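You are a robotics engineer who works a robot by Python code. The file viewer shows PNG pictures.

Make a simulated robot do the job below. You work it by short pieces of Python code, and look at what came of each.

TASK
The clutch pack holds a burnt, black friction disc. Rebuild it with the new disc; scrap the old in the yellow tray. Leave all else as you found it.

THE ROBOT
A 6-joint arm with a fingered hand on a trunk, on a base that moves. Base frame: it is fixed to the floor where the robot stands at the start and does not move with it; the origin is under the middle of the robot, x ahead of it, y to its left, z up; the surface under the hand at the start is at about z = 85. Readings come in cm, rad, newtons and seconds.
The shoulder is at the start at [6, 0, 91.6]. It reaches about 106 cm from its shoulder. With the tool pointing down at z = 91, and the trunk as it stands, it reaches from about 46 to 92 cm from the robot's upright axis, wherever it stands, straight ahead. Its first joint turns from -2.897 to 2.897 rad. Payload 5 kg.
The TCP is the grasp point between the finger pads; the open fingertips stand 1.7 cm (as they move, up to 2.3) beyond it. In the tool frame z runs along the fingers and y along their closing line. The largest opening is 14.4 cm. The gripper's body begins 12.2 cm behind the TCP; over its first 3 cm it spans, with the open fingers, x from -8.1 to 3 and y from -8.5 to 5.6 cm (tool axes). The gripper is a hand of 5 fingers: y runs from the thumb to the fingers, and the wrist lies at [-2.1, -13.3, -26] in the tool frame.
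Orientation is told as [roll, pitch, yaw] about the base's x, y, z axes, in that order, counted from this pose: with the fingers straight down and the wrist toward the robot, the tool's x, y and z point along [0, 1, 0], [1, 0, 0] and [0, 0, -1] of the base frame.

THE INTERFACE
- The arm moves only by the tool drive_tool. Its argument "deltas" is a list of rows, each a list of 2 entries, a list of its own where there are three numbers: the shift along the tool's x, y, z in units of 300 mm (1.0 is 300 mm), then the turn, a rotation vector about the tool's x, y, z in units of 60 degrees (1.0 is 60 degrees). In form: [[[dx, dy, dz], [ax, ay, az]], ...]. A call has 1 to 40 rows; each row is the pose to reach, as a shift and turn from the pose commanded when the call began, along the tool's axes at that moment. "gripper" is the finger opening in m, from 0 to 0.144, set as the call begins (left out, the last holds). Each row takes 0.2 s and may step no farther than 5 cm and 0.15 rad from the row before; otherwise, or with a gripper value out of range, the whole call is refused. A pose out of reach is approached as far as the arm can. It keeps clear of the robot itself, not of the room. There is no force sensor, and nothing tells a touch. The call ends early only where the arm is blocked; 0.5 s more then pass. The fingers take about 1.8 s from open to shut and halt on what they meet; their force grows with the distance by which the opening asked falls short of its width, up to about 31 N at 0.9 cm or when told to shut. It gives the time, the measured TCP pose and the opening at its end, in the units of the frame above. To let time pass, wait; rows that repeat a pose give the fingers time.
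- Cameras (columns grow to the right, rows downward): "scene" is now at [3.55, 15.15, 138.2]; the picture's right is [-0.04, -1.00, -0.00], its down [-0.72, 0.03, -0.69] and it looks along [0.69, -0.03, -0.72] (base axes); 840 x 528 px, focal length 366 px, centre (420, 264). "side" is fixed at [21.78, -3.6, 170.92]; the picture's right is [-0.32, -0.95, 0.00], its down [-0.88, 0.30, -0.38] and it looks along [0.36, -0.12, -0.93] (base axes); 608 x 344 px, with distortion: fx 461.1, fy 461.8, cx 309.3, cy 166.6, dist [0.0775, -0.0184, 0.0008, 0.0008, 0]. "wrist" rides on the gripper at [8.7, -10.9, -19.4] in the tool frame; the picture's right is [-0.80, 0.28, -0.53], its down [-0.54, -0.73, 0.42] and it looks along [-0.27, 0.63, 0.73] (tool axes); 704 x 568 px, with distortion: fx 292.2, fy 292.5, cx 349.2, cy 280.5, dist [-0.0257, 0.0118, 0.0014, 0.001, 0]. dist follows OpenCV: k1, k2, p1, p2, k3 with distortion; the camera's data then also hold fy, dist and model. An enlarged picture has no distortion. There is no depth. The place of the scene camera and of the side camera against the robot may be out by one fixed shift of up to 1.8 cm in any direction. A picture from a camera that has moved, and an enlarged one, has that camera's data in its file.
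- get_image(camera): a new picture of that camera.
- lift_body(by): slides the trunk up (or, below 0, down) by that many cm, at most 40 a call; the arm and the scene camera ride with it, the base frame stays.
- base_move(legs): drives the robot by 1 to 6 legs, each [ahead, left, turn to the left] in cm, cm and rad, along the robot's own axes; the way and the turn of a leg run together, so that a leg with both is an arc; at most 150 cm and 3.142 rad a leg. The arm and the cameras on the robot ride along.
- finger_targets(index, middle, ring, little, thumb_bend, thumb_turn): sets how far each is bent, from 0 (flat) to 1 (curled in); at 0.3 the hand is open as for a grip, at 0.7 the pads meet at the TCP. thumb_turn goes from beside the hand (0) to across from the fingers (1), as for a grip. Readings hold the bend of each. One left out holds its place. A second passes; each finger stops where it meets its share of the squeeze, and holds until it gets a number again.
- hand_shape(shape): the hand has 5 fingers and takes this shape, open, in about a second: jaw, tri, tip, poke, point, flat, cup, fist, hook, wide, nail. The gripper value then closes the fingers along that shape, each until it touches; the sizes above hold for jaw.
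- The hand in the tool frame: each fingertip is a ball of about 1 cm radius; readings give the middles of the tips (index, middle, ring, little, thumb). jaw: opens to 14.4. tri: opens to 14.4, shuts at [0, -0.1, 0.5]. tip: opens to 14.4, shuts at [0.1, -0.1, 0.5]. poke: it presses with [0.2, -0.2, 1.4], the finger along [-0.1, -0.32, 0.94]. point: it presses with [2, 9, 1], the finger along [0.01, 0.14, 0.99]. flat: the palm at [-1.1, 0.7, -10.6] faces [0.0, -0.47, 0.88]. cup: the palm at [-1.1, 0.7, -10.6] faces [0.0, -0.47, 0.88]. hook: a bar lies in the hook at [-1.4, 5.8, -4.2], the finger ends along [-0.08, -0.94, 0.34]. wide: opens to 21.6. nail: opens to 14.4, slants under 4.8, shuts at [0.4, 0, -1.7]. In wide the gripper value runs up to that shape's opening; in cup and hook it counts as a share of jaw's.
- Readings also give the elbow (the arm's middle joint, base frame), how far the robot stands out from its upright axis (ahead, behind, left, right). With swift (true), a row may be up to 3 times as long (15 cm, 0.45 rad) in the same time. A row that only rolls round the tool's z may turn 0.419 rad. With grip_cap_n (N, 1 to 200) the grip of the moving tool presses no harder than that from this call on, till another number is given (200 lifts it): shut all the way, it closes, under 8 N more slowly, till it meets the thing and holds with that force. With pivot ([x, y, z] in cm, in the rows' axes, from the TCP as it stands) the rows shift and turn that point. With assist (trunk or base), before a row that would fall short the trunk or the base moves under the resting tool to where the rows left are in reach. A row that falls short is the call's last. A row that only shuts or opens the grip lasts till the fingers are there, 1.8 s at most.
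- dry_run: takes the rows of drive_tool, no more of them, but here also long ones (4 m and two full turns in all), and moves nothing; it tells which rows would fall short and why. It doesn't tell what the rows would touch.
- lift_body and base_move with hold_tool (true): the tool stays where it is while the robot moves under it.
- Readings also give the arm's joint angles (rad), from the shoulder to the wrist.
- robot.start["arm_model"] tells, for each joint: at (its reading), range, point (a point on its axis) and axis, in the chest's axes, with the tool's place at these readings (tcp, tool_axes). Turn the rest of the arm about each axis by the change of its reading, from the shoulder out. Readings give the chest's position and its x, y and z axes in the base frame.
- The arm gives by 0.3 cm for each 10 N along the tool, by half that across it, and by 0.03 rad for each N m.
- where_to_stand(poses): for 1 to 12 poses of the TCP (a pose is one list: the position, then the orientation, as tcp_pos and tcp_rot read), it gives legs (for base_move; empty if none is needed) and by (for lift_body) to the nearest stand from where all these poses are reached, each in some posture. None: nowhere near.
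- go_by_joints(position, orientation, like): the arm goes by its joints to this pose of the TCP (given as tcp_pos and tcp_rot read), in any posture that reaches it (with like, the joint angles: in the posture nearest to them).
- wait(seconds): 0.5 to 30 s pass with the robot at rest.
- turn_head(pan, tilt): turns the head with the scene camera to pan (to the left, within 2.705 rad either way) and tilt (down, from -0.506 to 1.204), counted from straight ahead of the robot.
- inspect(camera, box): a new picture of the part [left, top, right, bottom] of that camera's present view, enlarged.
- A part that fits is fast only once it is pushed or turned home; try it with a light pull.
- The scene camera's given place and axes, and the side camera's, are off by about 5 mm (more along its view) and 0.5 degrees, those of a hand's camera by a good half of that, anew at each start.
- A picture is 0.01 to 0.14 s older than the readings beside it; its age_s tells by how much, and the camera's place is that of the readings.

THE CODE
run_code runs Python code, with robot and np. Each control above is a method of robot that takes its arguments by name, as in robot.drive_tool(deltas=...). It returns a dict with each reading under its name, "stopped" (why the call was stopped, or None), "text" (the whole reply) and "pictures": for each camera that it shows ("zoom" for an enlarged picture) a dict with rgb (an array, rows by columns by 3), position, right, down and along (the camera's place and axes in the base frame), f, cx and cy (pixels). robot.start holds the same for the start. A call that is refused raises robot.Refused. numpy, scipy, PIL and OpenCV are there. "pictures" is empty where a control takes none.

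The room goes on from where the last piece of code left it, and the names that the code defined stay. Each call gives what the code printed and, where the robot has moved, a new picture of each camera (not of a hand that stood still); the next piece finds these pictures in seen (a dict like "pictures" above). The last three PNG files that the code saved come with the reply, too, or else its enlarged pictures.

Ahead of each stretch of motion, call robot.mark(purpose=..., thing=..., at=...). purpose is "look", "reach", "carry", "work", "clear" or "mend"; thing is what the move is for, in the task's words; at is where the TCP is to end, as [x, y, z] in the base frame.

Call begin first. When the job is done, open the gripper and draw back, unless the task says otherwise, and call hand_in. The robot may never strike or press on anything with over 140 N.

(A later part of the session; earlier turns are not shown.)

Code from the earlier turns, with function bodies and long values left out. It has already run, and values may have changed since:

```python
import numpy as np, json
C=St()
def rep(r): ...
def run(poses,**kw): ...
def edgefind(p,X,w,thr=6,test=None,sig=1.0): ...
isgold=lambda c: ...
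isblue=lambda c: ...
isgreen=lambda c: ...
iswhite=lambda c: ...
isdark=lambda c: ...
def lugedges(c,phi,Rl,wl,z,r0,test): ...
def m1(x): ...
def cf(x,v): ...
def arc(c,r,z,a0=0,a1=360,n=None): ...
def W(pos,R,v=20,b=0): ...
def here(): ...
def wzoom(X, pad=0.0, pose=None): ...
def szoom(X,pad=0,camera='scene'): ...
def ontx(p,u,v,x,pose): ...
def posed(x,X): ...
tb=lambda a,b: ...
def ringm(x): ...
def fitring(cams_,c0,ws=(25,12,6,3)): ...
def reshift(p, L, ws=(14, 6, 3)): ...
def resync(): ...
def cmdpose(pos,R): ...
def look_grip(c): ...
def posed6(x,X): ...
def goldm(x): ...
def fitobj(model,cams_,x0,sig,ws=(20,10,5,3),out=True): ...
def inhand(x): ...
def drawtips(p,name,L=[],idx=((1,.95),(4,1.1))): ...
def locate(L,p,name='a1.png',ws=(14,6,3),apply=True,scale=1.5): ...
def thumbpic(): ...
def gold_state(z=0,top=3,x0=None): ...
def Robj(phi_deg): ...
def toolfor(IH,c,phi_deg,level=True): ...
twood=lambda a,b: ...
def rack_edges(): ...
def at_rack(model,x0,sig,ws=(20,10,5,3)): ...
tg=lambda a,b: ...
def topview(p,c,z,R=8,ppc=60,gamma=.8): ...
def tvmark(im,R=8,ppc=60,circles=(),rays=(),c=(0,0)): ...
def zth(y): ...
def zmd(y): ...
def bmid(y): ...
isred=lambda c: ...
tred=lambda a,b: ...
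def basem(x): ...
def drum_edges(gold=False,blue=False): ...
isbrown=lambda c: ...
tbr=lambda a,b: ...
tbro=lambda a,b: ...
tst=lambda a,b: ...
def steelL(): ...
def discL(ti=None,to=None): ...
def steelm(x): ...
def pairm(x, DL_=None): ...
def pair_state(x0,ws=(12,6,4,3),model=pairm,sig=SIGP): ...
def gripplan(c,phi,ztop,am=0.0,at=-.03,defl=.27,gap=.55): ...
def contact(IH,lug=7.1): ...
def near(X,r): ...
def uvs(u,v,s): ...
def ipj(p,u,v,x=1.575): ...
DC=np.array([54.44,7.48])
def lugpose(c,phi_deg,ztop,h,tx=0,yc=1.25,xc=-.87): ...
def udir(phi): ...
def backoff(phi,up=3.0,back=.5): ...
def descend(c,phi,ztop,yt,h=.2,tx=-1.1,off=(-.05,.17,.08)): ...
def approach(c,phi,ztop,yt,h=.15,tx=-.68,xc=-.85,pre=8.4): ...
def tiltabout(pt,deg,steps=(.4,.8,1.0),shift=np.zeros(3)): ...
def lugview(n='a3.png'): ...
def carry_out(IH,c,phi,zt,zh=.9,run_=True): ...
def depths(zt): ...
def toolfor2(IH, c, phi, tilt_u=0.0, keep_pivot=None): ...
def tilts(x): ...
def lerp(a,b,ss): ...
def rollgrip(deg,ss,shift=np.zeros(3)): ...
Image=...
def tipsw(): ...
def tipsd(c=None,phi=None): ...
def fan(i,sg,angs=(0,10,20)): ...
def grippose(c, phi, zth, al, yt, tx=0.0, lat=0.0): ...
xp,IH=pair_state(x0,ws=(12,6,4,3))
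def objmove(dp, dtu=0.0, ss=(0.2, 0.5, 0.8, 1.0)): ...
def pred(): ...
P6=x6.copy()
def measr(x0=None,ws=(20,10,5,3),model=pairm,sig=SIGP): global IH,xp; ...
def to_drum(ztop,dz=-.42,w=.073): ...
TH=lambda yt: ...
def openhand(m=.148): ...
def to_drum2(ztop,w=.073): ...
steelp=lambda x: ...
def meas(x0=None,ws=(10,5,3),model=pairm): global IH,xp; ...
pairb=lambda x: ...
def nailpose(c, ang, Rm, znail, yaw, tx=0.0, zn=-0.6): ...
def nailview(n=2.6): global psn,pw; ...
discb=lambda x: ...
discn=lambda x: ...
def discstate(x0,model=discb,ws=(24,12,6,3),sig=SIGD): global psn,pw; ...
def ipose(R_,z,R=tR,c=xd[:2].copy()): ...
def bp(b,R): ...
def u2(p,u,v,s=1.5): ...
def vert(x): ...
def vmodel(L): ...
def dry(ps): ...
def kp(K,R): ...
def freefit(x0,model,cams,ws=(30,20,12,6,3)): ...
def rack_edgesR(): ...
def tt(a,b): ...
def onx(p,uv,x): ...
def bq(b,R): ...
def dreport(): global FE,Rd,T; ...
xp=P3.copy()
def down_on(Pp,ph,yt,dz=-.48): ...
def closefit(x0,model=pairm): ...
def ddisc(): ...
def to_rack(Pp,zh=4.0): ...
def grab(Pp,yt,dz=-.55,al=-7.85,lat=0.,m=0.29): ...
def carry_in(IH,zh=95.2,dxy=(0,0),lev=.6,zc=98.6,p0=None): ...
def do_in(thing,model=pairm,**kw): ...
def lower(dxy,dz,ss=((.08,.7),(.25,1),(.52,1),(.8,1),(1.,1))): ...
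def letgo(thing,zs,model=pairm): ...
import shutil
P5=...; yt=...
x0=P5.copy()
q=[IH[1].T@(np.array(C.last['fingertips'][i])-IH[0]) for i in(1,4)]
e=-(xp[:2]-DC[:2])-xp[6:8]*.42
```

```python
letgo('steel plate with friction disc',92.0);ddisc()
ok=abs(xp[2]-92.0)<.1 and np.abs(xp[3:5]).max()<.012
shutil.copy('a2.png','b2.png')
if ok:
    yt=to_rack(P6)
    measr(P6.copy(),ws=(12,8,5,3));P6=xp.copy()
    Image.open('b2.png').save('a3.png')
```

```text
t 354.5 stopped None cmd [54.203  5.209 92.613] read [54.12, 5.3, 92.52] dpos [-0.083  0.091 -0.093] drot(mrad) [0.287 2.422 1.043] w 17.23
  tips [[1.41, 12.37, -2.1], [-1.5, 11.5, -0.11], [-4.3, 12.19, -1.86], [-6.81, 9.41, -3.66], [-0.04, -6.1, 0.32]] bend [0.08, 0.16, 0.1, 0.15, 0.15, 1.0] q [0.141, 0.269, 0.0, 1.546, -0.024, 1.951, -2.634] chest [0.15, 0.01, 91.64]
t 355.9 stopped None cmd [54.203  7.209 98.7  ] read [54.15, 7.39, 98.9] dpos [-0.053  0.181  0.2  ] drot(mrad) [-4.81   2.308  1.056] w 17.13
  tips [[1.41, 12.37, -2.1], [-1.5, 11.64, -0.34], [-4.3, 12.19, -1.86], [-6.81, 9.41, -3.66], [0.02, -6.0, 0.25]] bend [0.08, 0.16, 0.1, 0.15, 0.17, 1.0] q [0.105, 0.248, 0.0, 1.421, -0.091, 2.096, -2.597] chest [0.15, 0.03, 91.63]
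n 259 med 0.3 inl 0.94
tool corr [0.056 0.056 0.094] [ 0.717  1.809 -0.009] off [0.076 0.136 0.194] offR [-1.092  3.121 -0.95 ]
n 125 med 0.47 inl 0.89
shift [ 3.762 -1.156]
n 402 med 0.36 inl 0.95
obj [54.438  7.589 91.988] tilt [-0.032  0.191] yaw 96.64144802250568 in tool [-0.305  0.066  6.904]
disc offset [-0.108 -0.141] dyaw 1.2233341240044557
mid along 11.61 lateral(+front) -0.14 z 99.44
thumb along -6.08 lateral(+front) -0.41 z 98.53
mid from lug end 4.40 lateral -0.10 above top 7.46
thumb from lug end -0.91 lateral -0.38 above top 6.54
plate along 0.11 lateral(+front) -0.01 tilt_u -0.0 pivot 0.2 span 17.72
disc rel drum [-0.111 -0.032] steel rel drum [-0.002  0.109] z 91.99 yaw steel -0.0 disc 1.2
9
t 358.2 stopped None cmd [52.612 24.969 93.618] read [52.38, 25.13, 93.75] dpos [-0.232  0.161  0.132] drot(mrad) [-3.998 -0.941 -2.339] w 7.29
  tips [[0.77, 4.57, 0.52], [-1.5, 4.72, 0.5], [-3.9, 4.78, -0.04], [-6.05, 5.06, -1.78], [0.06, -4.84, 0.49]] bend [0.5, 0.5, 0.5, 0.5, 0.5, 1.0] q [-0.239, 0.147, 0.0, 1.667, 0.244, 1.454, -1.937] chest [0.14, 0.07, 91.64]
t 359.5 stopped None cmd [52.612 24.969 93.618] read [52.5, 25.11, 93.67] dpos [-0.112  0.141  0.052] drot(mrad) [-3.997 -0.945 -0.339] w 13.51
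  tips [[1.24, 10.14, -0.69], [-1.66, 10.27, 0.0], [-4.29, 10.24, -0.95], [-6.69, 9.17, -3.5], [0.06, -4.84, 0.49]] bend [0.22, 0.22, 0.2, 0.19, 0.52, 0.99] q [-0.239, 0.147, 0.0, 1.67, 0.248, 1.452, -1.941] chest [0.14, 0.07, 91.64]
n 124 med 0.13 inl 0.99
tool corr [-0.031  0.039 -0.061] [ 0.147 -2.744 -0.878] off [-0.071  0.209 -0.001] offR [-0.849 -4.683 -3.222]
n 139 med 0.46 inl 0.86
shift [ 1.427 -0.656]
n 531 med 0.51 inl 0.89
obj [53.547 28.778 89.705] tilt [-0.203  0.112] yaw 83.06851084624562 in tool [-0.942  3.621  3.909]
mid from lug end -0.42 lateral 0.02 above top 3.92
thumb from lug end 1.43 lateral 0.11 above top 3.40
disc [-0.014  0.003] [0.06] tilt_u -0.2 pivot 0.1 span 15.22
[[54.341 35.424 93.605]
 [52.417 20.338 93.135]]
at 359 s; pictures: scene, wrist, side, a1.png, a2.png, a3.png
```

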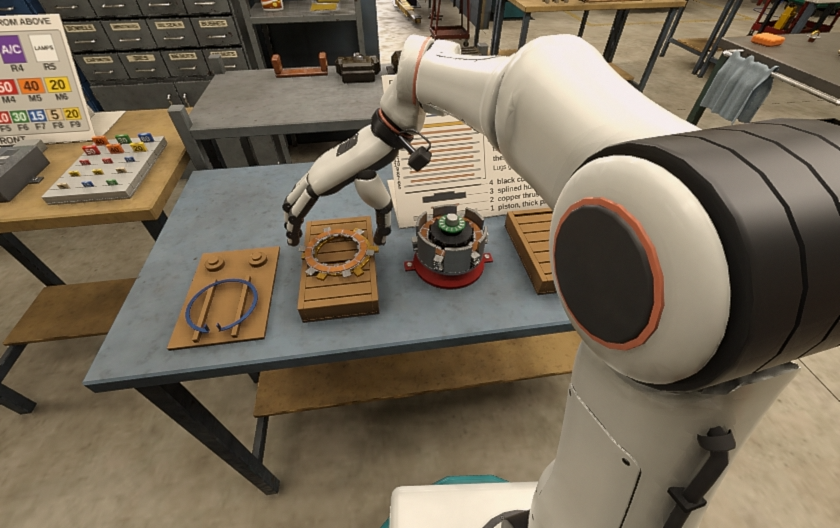

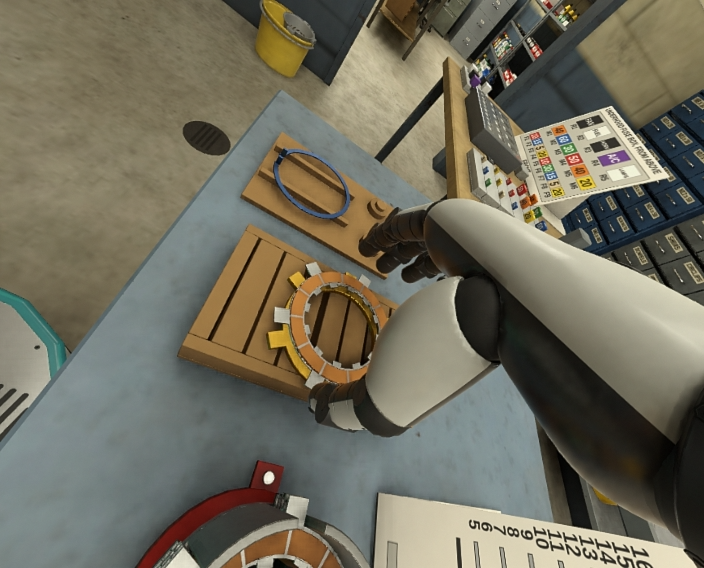

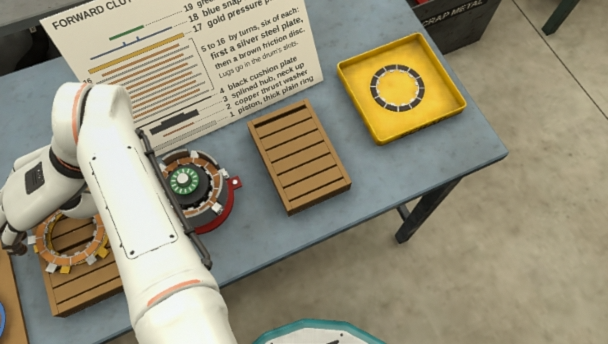

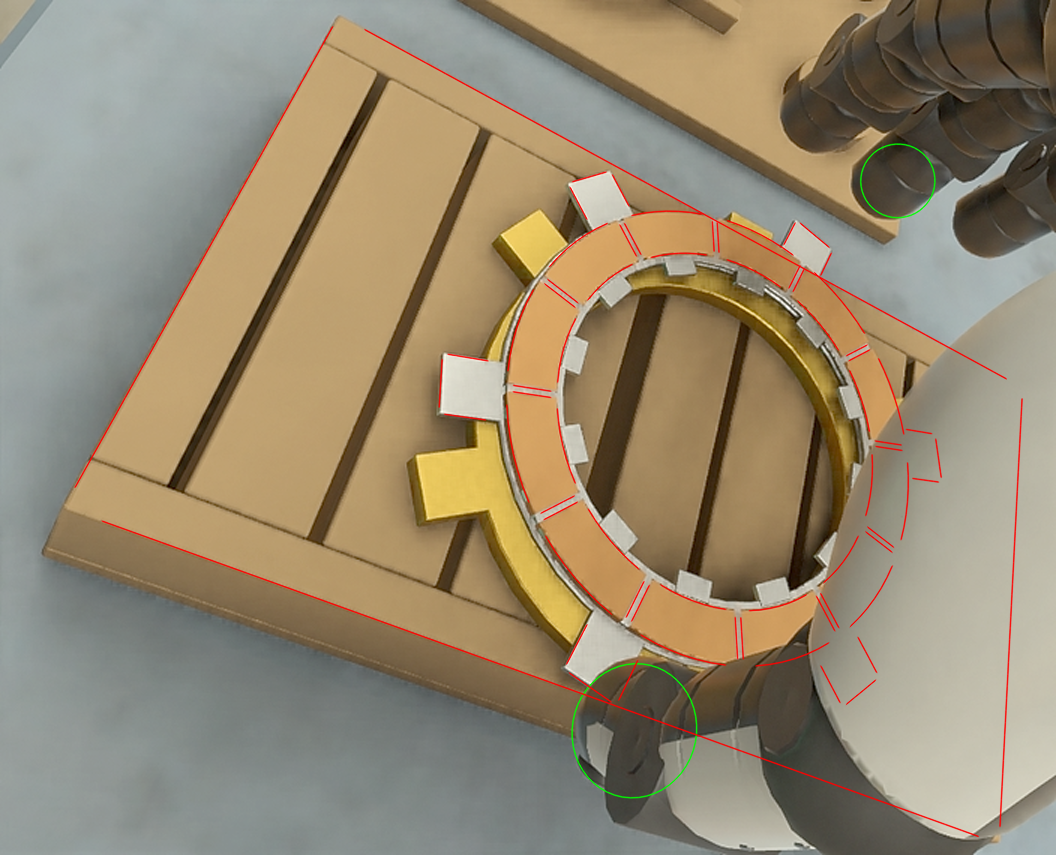

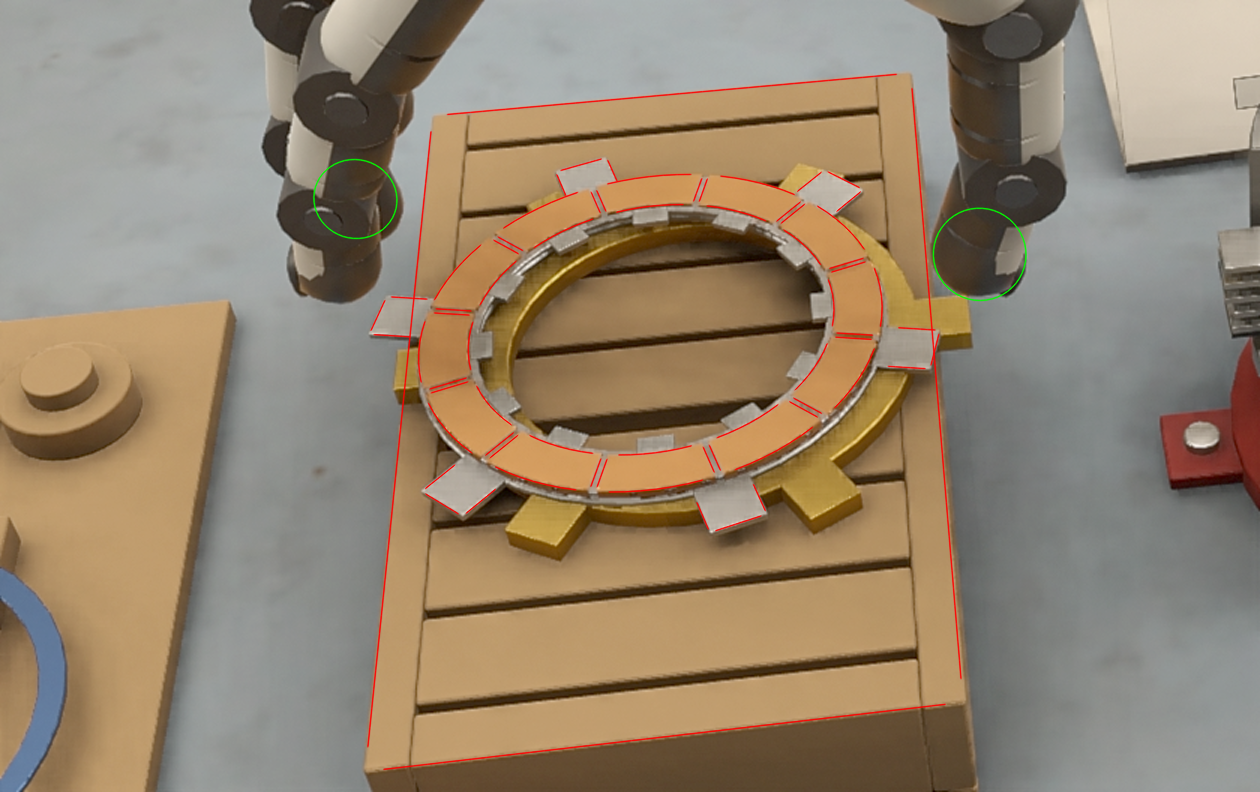

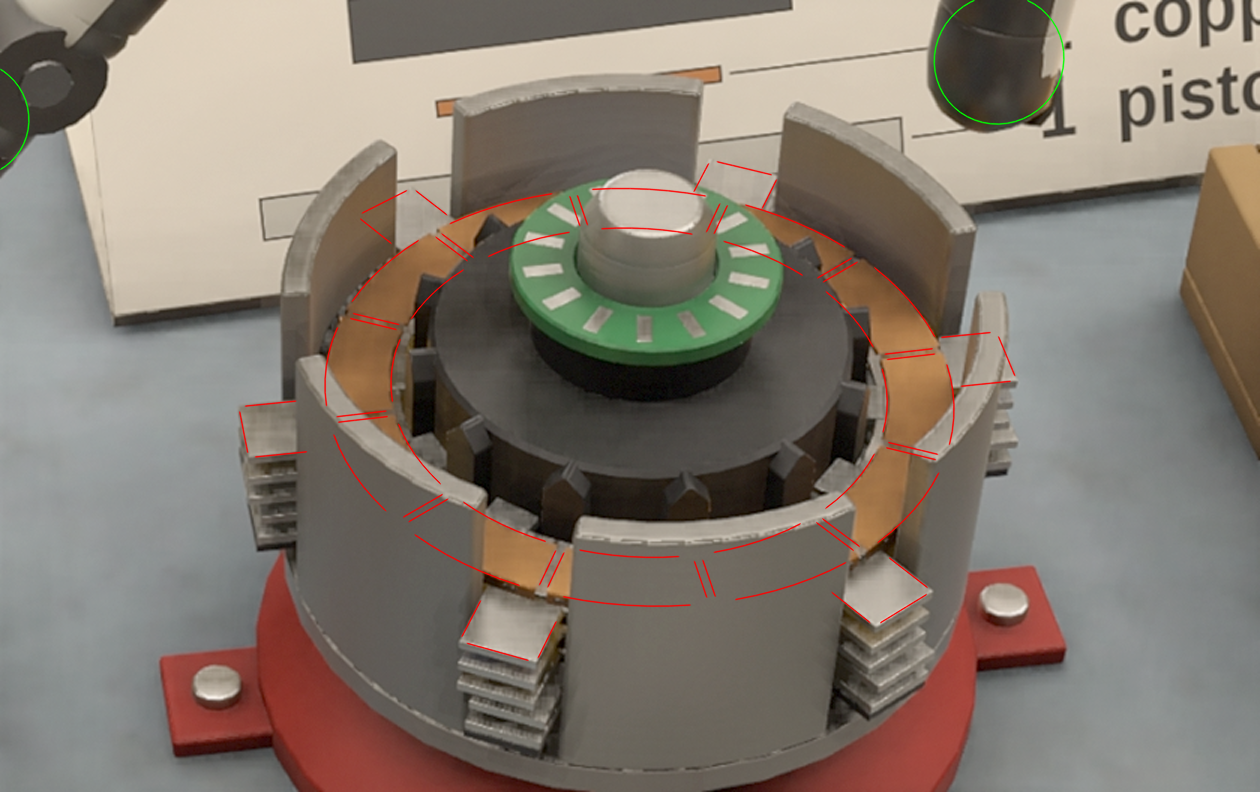

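```python
P6[2]=89.70;C.off=np.array([-.06,.19,0.0])
grab(P6,yt,dz=-.43,al=-8.12,lat=.06,m=0.228)
x0=P6.copy();x0[:3]-=udir(83)*.5
measr(x0,ws=(24,12,5,3))
```

```text
t 360.8 stopped None cmd [52.646 25.374 89.75 ] read [52.57, 25.55, 89.95] dpos [-0.076  0.176  0.2  ] drot(mrad) [-5.825 -3.623  1.249] w 16.01
  tips [[1.37, 12.37, -2.08], [-1.59, 12.24, -0.49], [-4.29, 12.35, -1.97], [-6.76, 9.6, -3.73], [0.01, -4.94, 0.42]] bend [0.08, 0.14, 0.1, 0.15, 0.34, 1.0] q [-0.246, 0.171, 0.0, 1.733, 0.302, 1.36, -1.958] chest [0.14, 0.07, 91.64]
t 362.6 stopped None cmd [52.646 25.374 89.75 ] read [52.56, 25.6, 89.93] dpos [-0.086  0.226  0.18 ] drot(mrad) [-0.726  4.314  1.243] w 16.78
  tips [[1.37, 12.37, -2.08], [-1.47, 9.96, 0.34], [-4.29, 12.35, -1.97], [-6.76, 9.6, -3.73], [0.1, -5.67, 0.37]] bend [0.08, 0.23, 0.1, 0.15, 0.32, 1.0] q [-0.243, 0.176, 0.0, 1.731, 0.307, 1.368, -1.965] chest [0.15, 0.07, 91.64]
n 122 med 0.15 inl 1.0
tool corr [-0.035  0.018  0.038] [-0.508 -1.69  -1.188] off [-0.095  0.208  0.038] offR [ 1.772  1.622 -1.938]
n 105 med 0.51 inl 0.86
shift [ 1.216 -0.425]
n 463 med 0.48 inl 0.93
obj [53.542 27.85  89.7  ] tilt [-0.176  0.182] yaw 83.30493865629562 in tool [-0.957  2.283  0.088]
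mid from lug end 0.59 lateral 0.27 above top -0.21
thumb from lug end 0.92 lateral 0.24 above top -0.32
disc [ 0.    -0.003] [-0.014] tilt_u -0.2 pivot 0.2 span 15.71
[[54.168 35.519 89.464]
 [52.364 19.915 89.405]]
at 363 s; pictures: scene, wrist, side, a1.png, a2.png
```

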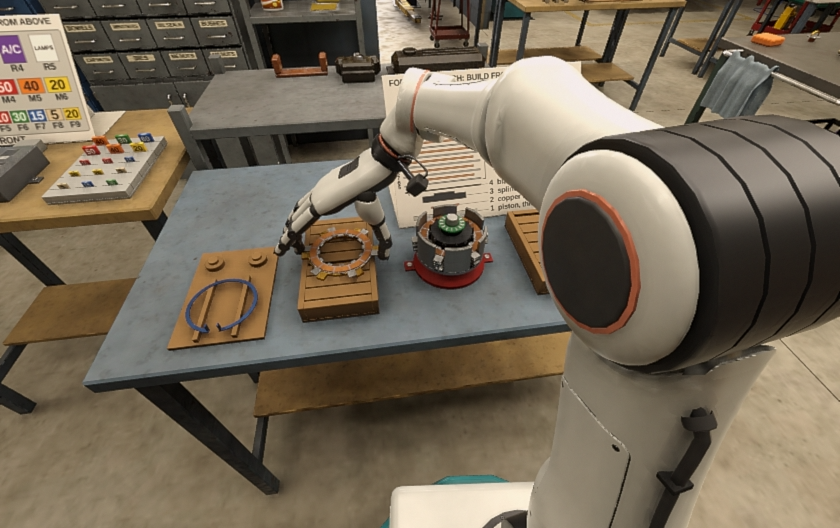

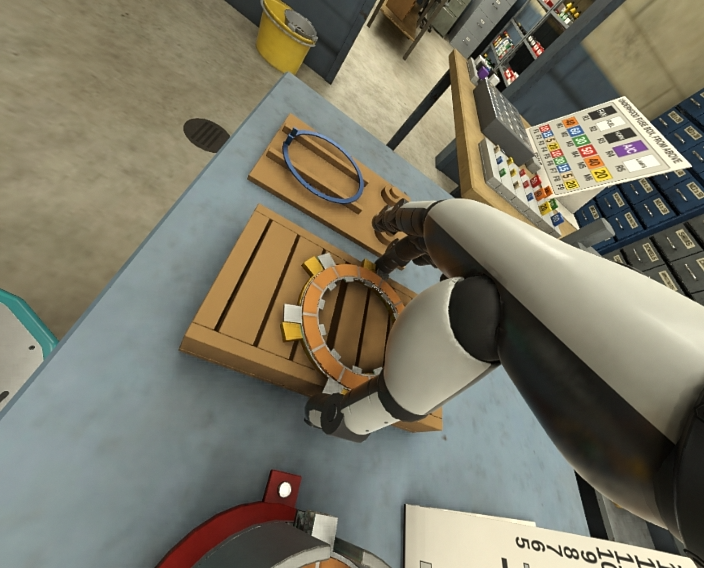

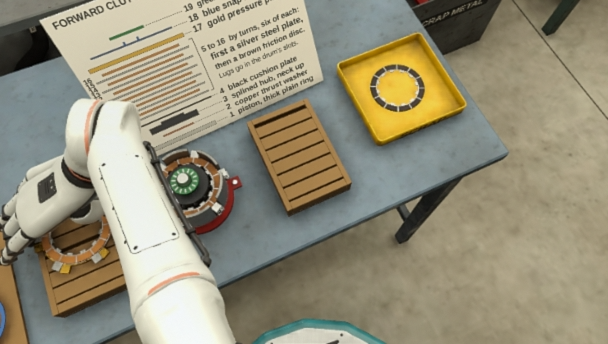

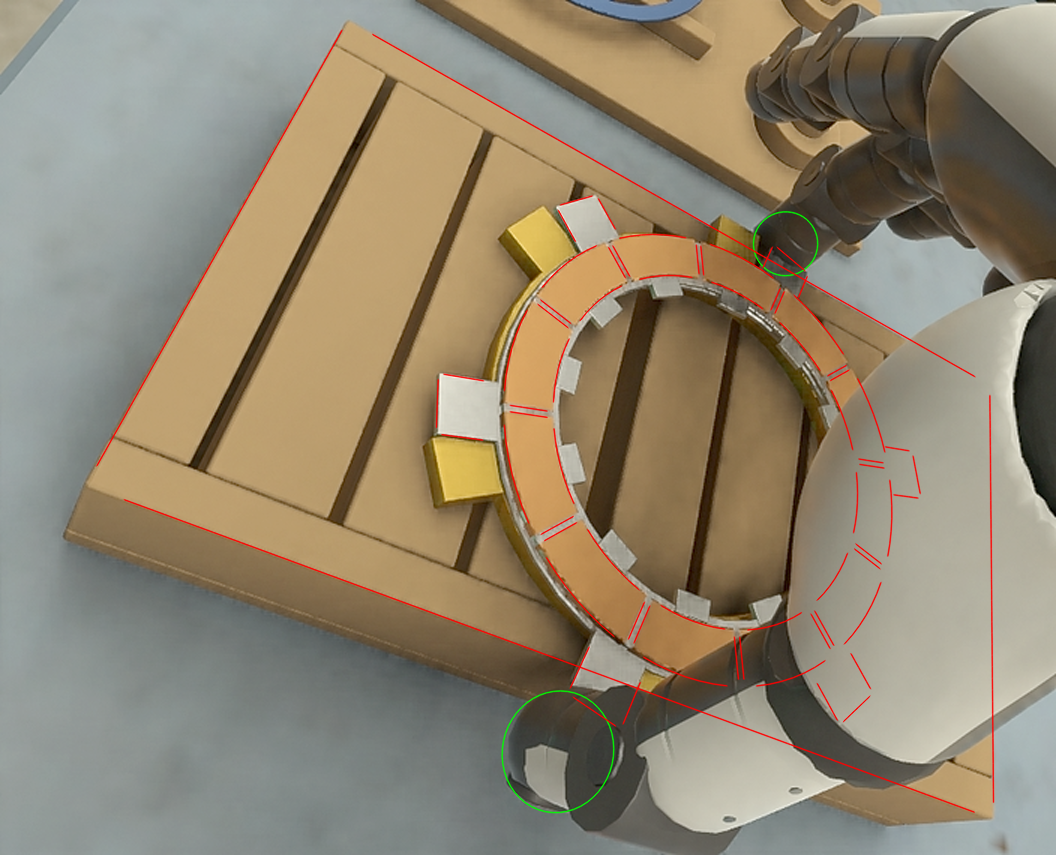

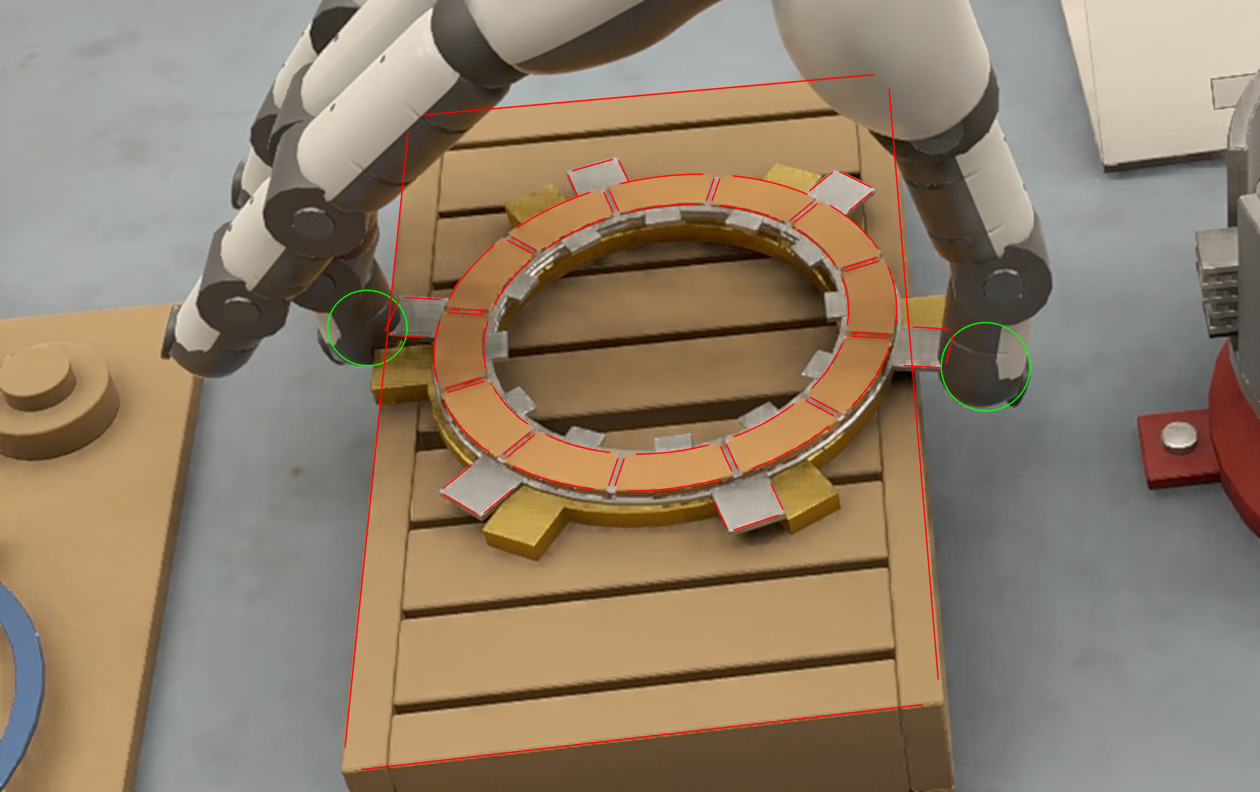

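```python
robot.mark(purpose='carry',thing='steel plate with friction disc',at=list(np.round(C.p+[0,0,1.3],1)))
run([(C.p+np.array([0,0,1.2])*s+udir(83)*.15*min(1,s*5),C.R) for s in(.05,.18,.38,.64,.87,1.)])
measr(pred(),ws=(20,10,5,3))
```

```text
t 364.1 stopped None cmd [52.664 25.523 90.95 ] read [52.55, 25.52, 90.93] dpos [-0.114 -0.003 -0.02 ] drot(mrad) [-1.733  4.324  4.241] w 16.8
  tips [[1.37, 12.37, -2.08], [-1.49, 9.9, 0.37], [-4.29, 12.35, -1.97], [-6.76, 9.6, -3.73], [0.1, -5.67, 0.37]] bend [0.08, 0.23, 0.1, 0.15, 0.13, 1.0] q [-0.244, 0.171, 0.0, 1.707, 0.284, 1.396, -1.951] chest [0.14, 0.07, 91.63]
n 125 med 0.18 inl 1.0
tool corr [ 0.046 -0.168 -0.09 ] [-1.476 -2.207 -3.689] off [-0.049  0.04  -0.051] offR [-0.203  1.111 -1.444]
n 118 med 0.44 inl 0.87
shift [ 1.234 -0.588]
n 433 med 0.45 inl 0.94
obj [53.564 27.756 90.707] tilt [-0.147  4.59 ] yaw 83.36094109650513 in tool [-0.918  2.207  0.188]
mid from lug end 0.61 lateral 0.20 above top -0.11
thumb from lug end 0.84 lateral 0.20 above top -0.29
disc [-0.003  0.012] [-0.124] tilt_u -0.7 pivot 4.5 span 15.65
[[54.246 35.44  90.526]
 [52.43  19.895 90.526]]
at 364 s; pictures: scene, wrist, side, a1.png, a2.png
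```

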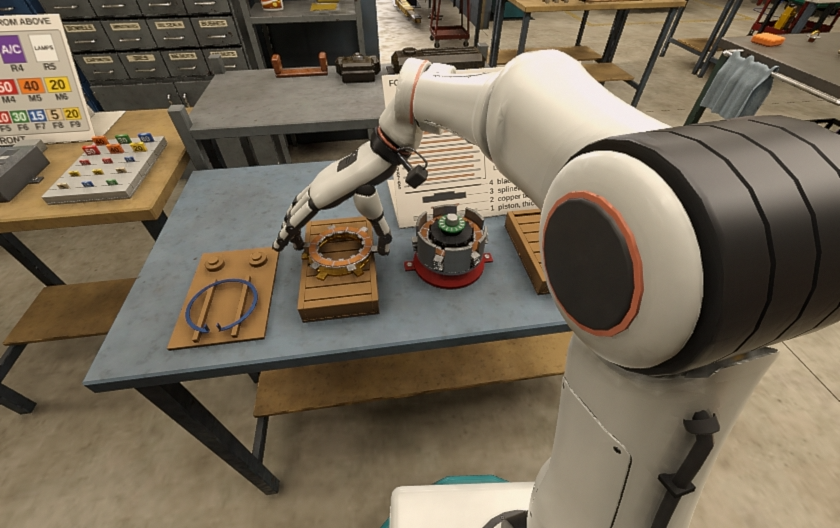

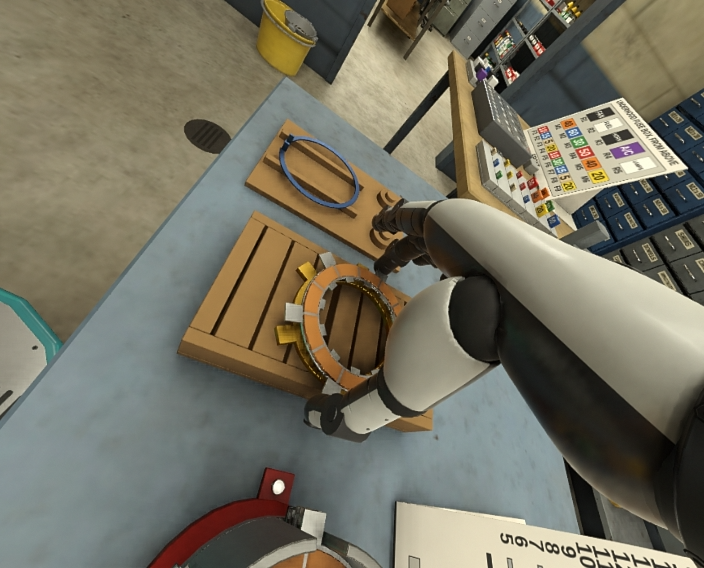

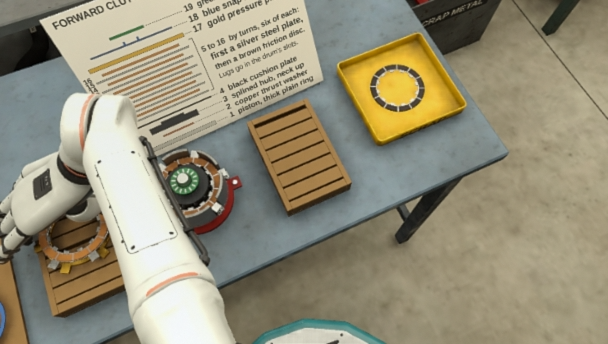

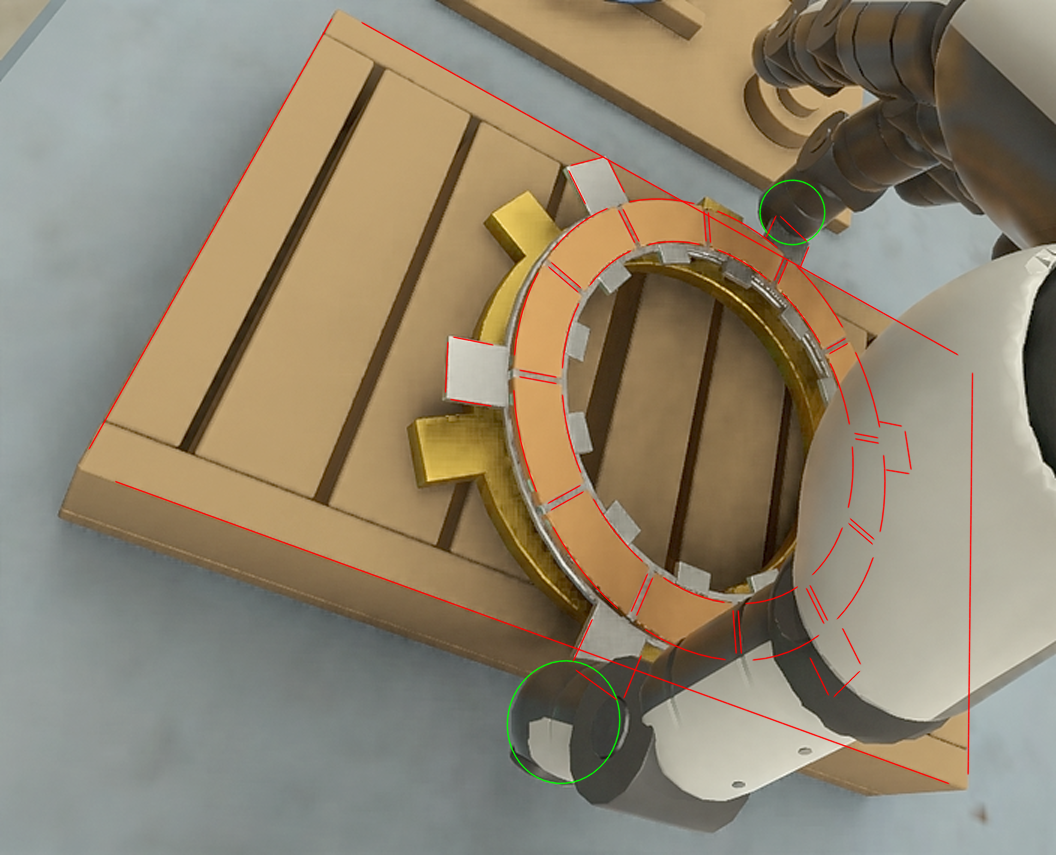

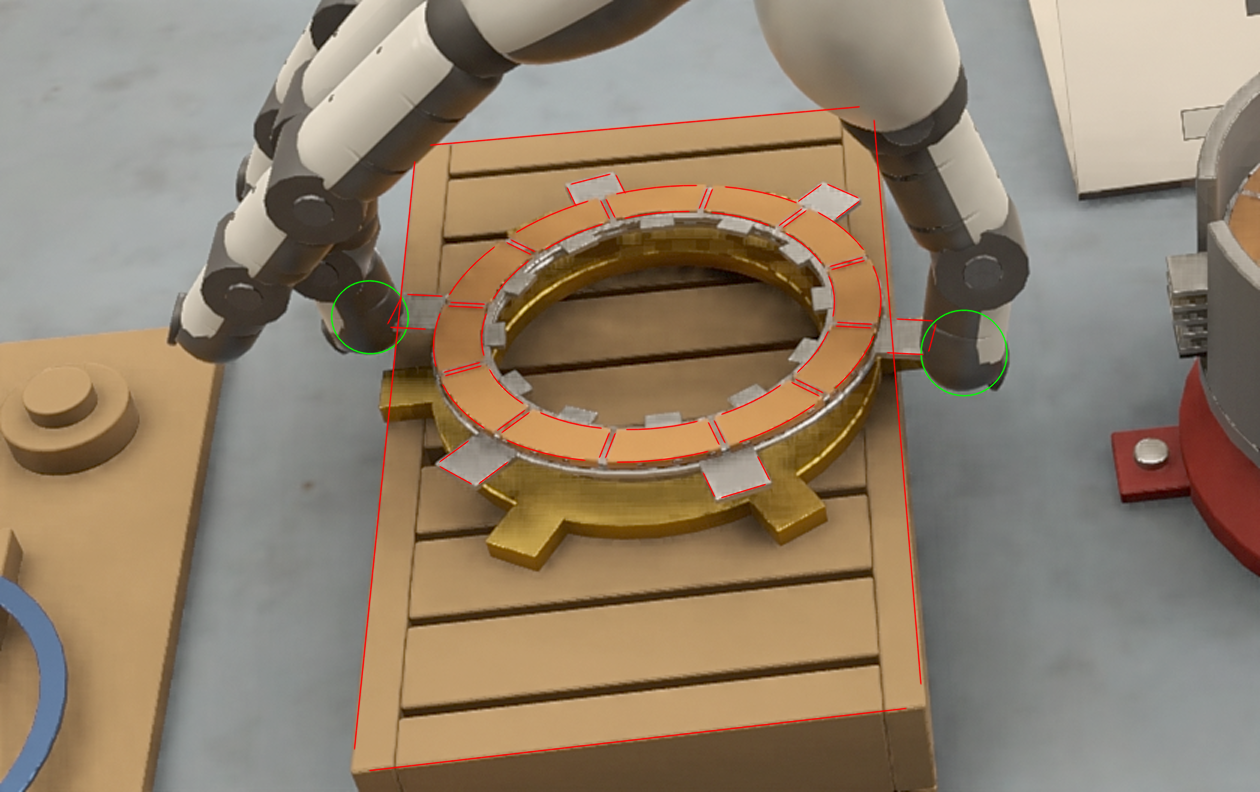

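```python
rep(robot.finger_targets(middle=0.29))
x0=xp.copy();x0[:3]-=udir(83)*.2
measr(x0,ws=(20,10,5,3))
```

```text
t 365.0 stopped None cmd [52.664 25.523 90.95 ] read [52.54, 25.52, 90.91] dpos [-0.124 -0.003 -0.04 ] drot(mrad) [-1.733  4.324  4.241] w 16.94
  tips [[1.37, 12.37, -2.08], [-1.58, 9.8, 0.25], [-4.29, 12.35, -1.97], [-6.76, 9.6, -3.73], [-0.01, -5.79, 0.44]] bend [0.08, 0.24, 0.1, 0.15, 0.11, 1.0] q [-0.244, 0.171, 0.0, 1.707, 0.284, 1.396, -1.951] chest [0.05, 0.17, 91.53]
n 126 med 0.18 inl 1.0
tool corr [-0.005  0.006 -0.024] [-0.998 -1.723 -3.687] off [-0.054  0.046 -0.075] offR [ 0.276  1.595 -1.441]
n 120 med 0.47 inl 0.86
shift [ 1.259 -0.565]
n 435 med 0.42 inl 0.92
obj [53.622 27.604 90.655] tilt [0.041 3.929] yaw 82.94086254265838 in tool [-0.983  2.049  0.216]
mid from lug end 0.67 lateral 0.25 above top 0.01
thumb from lug end 0.80 lateral 0.10 above top -0.29
disc [-0.012  0.005] [-0.096] tilt_u -0.4 pivot 3.9 span 15.67
[[54.33  35.345 90.625]
 [52.533 19.78  90.429]]
at 365 s; pictures: scene, wrist, side, a1.png, a2.png
```

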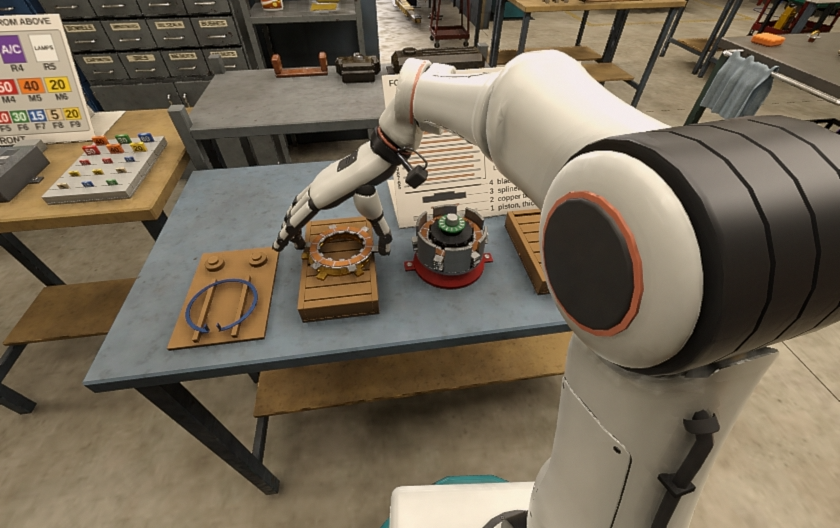

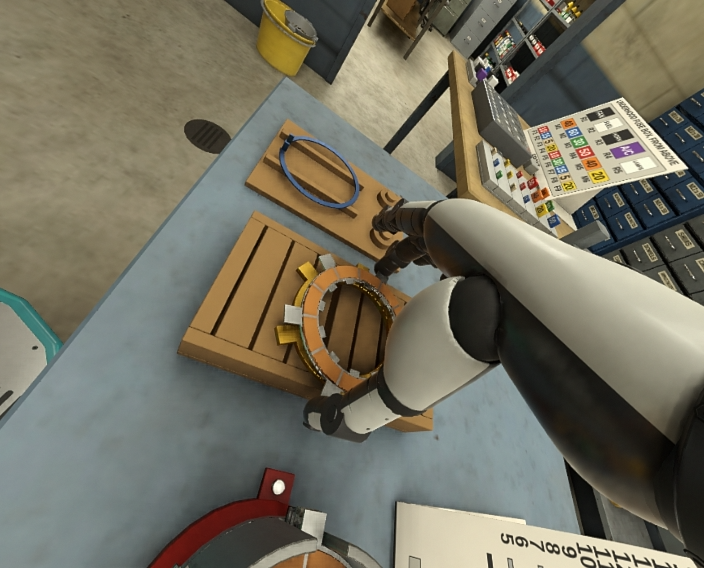

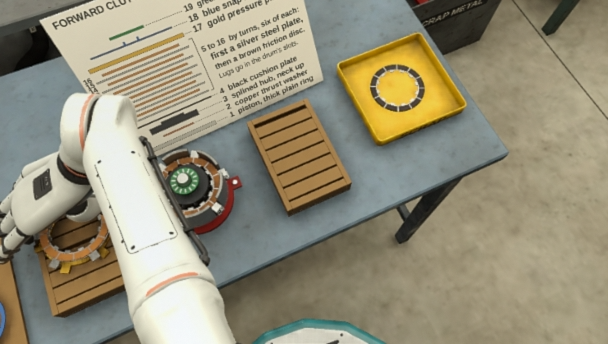

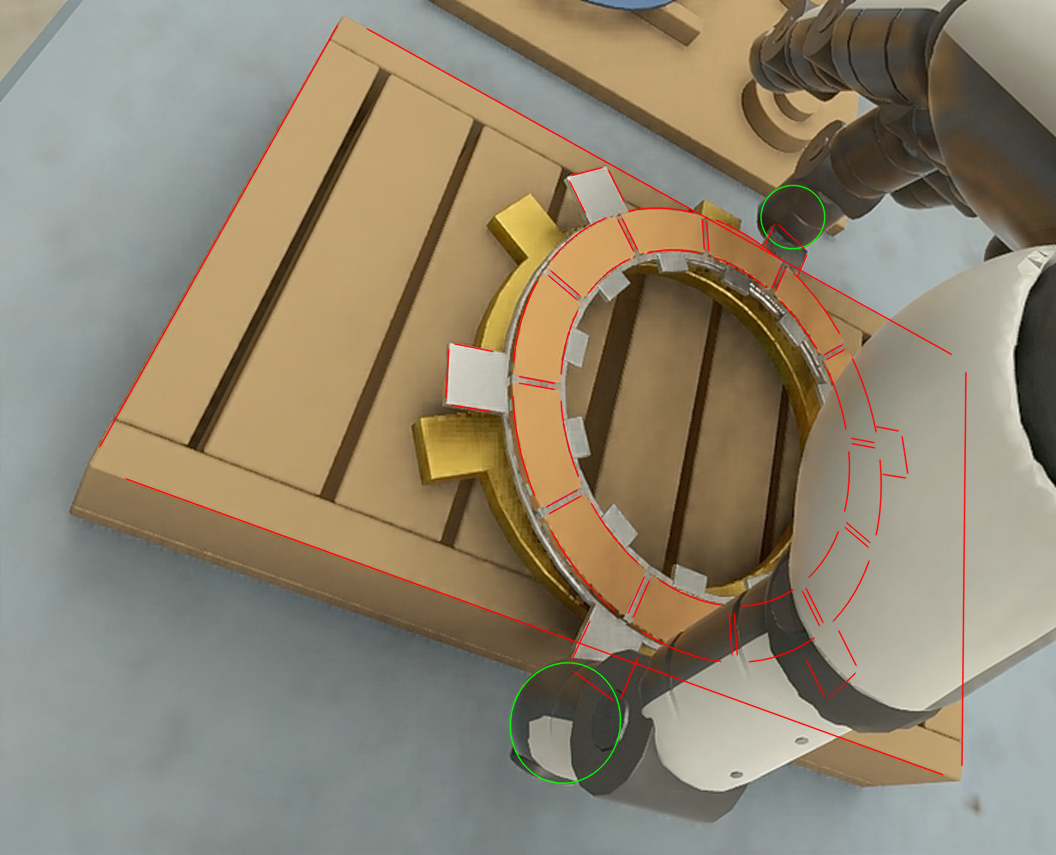

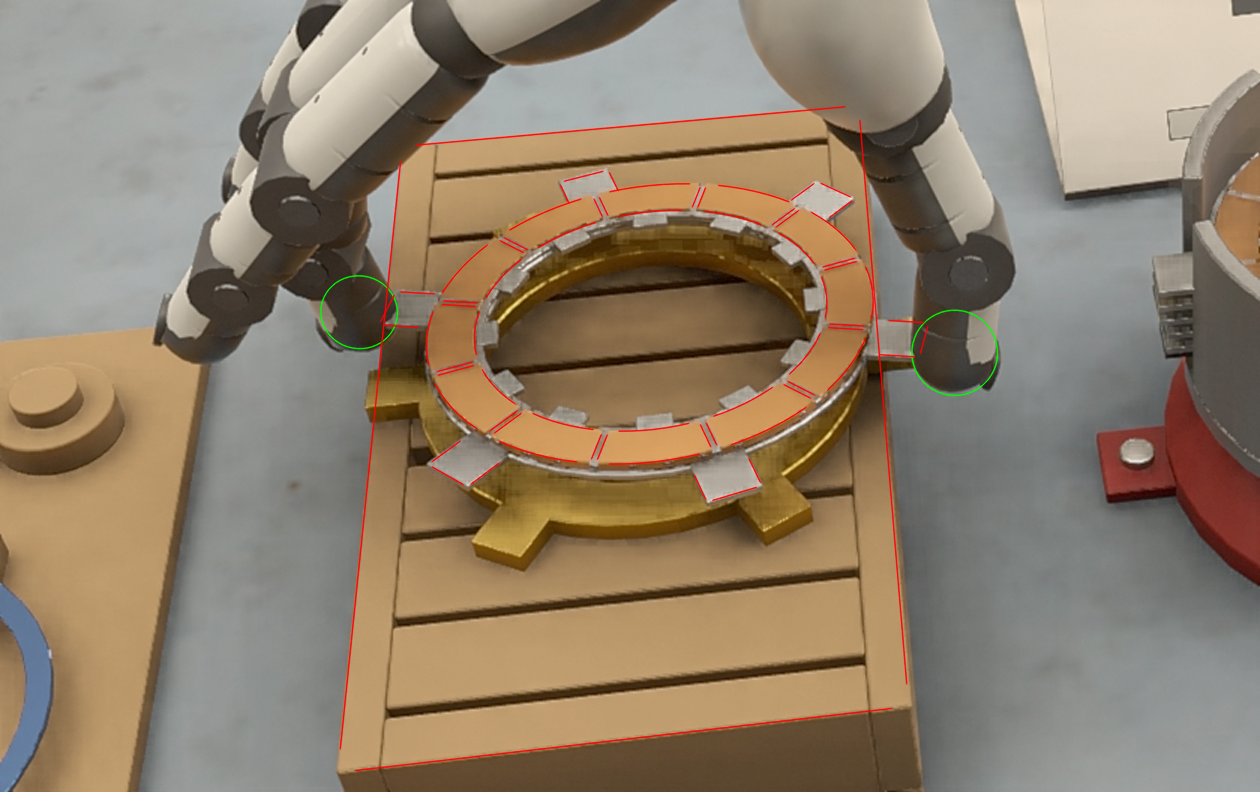

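```python
do_in('steel plate with friction disc',dxy=(-.01,-.09),zh=95.4);ddisc()
```

```text
16 every row is in reach
fingerti
t 369.0 stopped None cmd [53.922  5.001 95.602] read [53.66, 5.11, 95.76] dpos [-0.262  0.109  0.158] drot(mrad) [-3.39   0.986 -1.836] w 16.94
  tips [[1.37, 12.37, -2.08], [-1.58, 9.8, 0.25], [-4.29, 12.35, -1.97], [-6.76, 9.6, -3.73], [-0.01, -5.79, 0.44]] bend [0.08, 0.24, 0.1, 0.15, 0.1, 1.0] q [0.148, 0.211, 0.0, 1.539, -0.042, 1.977, -2.646] chest [0.12, 0.02, 91.68]
n 186 med 0.3 inl 0.92
tool corr [-0.123 -0.181  0.113] [ 4.023  2.047 -0.025] off [-0.123 -0.011  0.083] offR [ 3.631  2.047 -3.86 ]
n 44 med 0.28 inl 0.93
shift [ 3.081 -0.958]
n 496 med 0.43 inl 0.9
obj [54.356  7.35  95.33 ] tilt [0.09  2.407] yaw 96.54201298636005 in tool [-1.048  2.178  0.405]
disc offset [-0.01   0.002] dyaw 0.01822209240322377
mid along 7.51 lateral(+front) 0.37 z 95.55
thumb along -8.15 lateral(+front) 0.29 z 95.21
mid from lug end 0.53 lateral 0.30 above top 0.16
thumb from lug end 0.93 lateral 0.18 above top -0.08
plate along -0.12 lateral(+front) 0.10 tilt_u 0.4 pivot 2.4 span 15.67
disc rel drum [-0.094 -0.128] steel rel drum [-0.084 -0.13 ] z 95.33 yaw steel -0.1 disc -0.1
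at 369 s; pictures: scene, wrist, side, a1.png, a2.png
```

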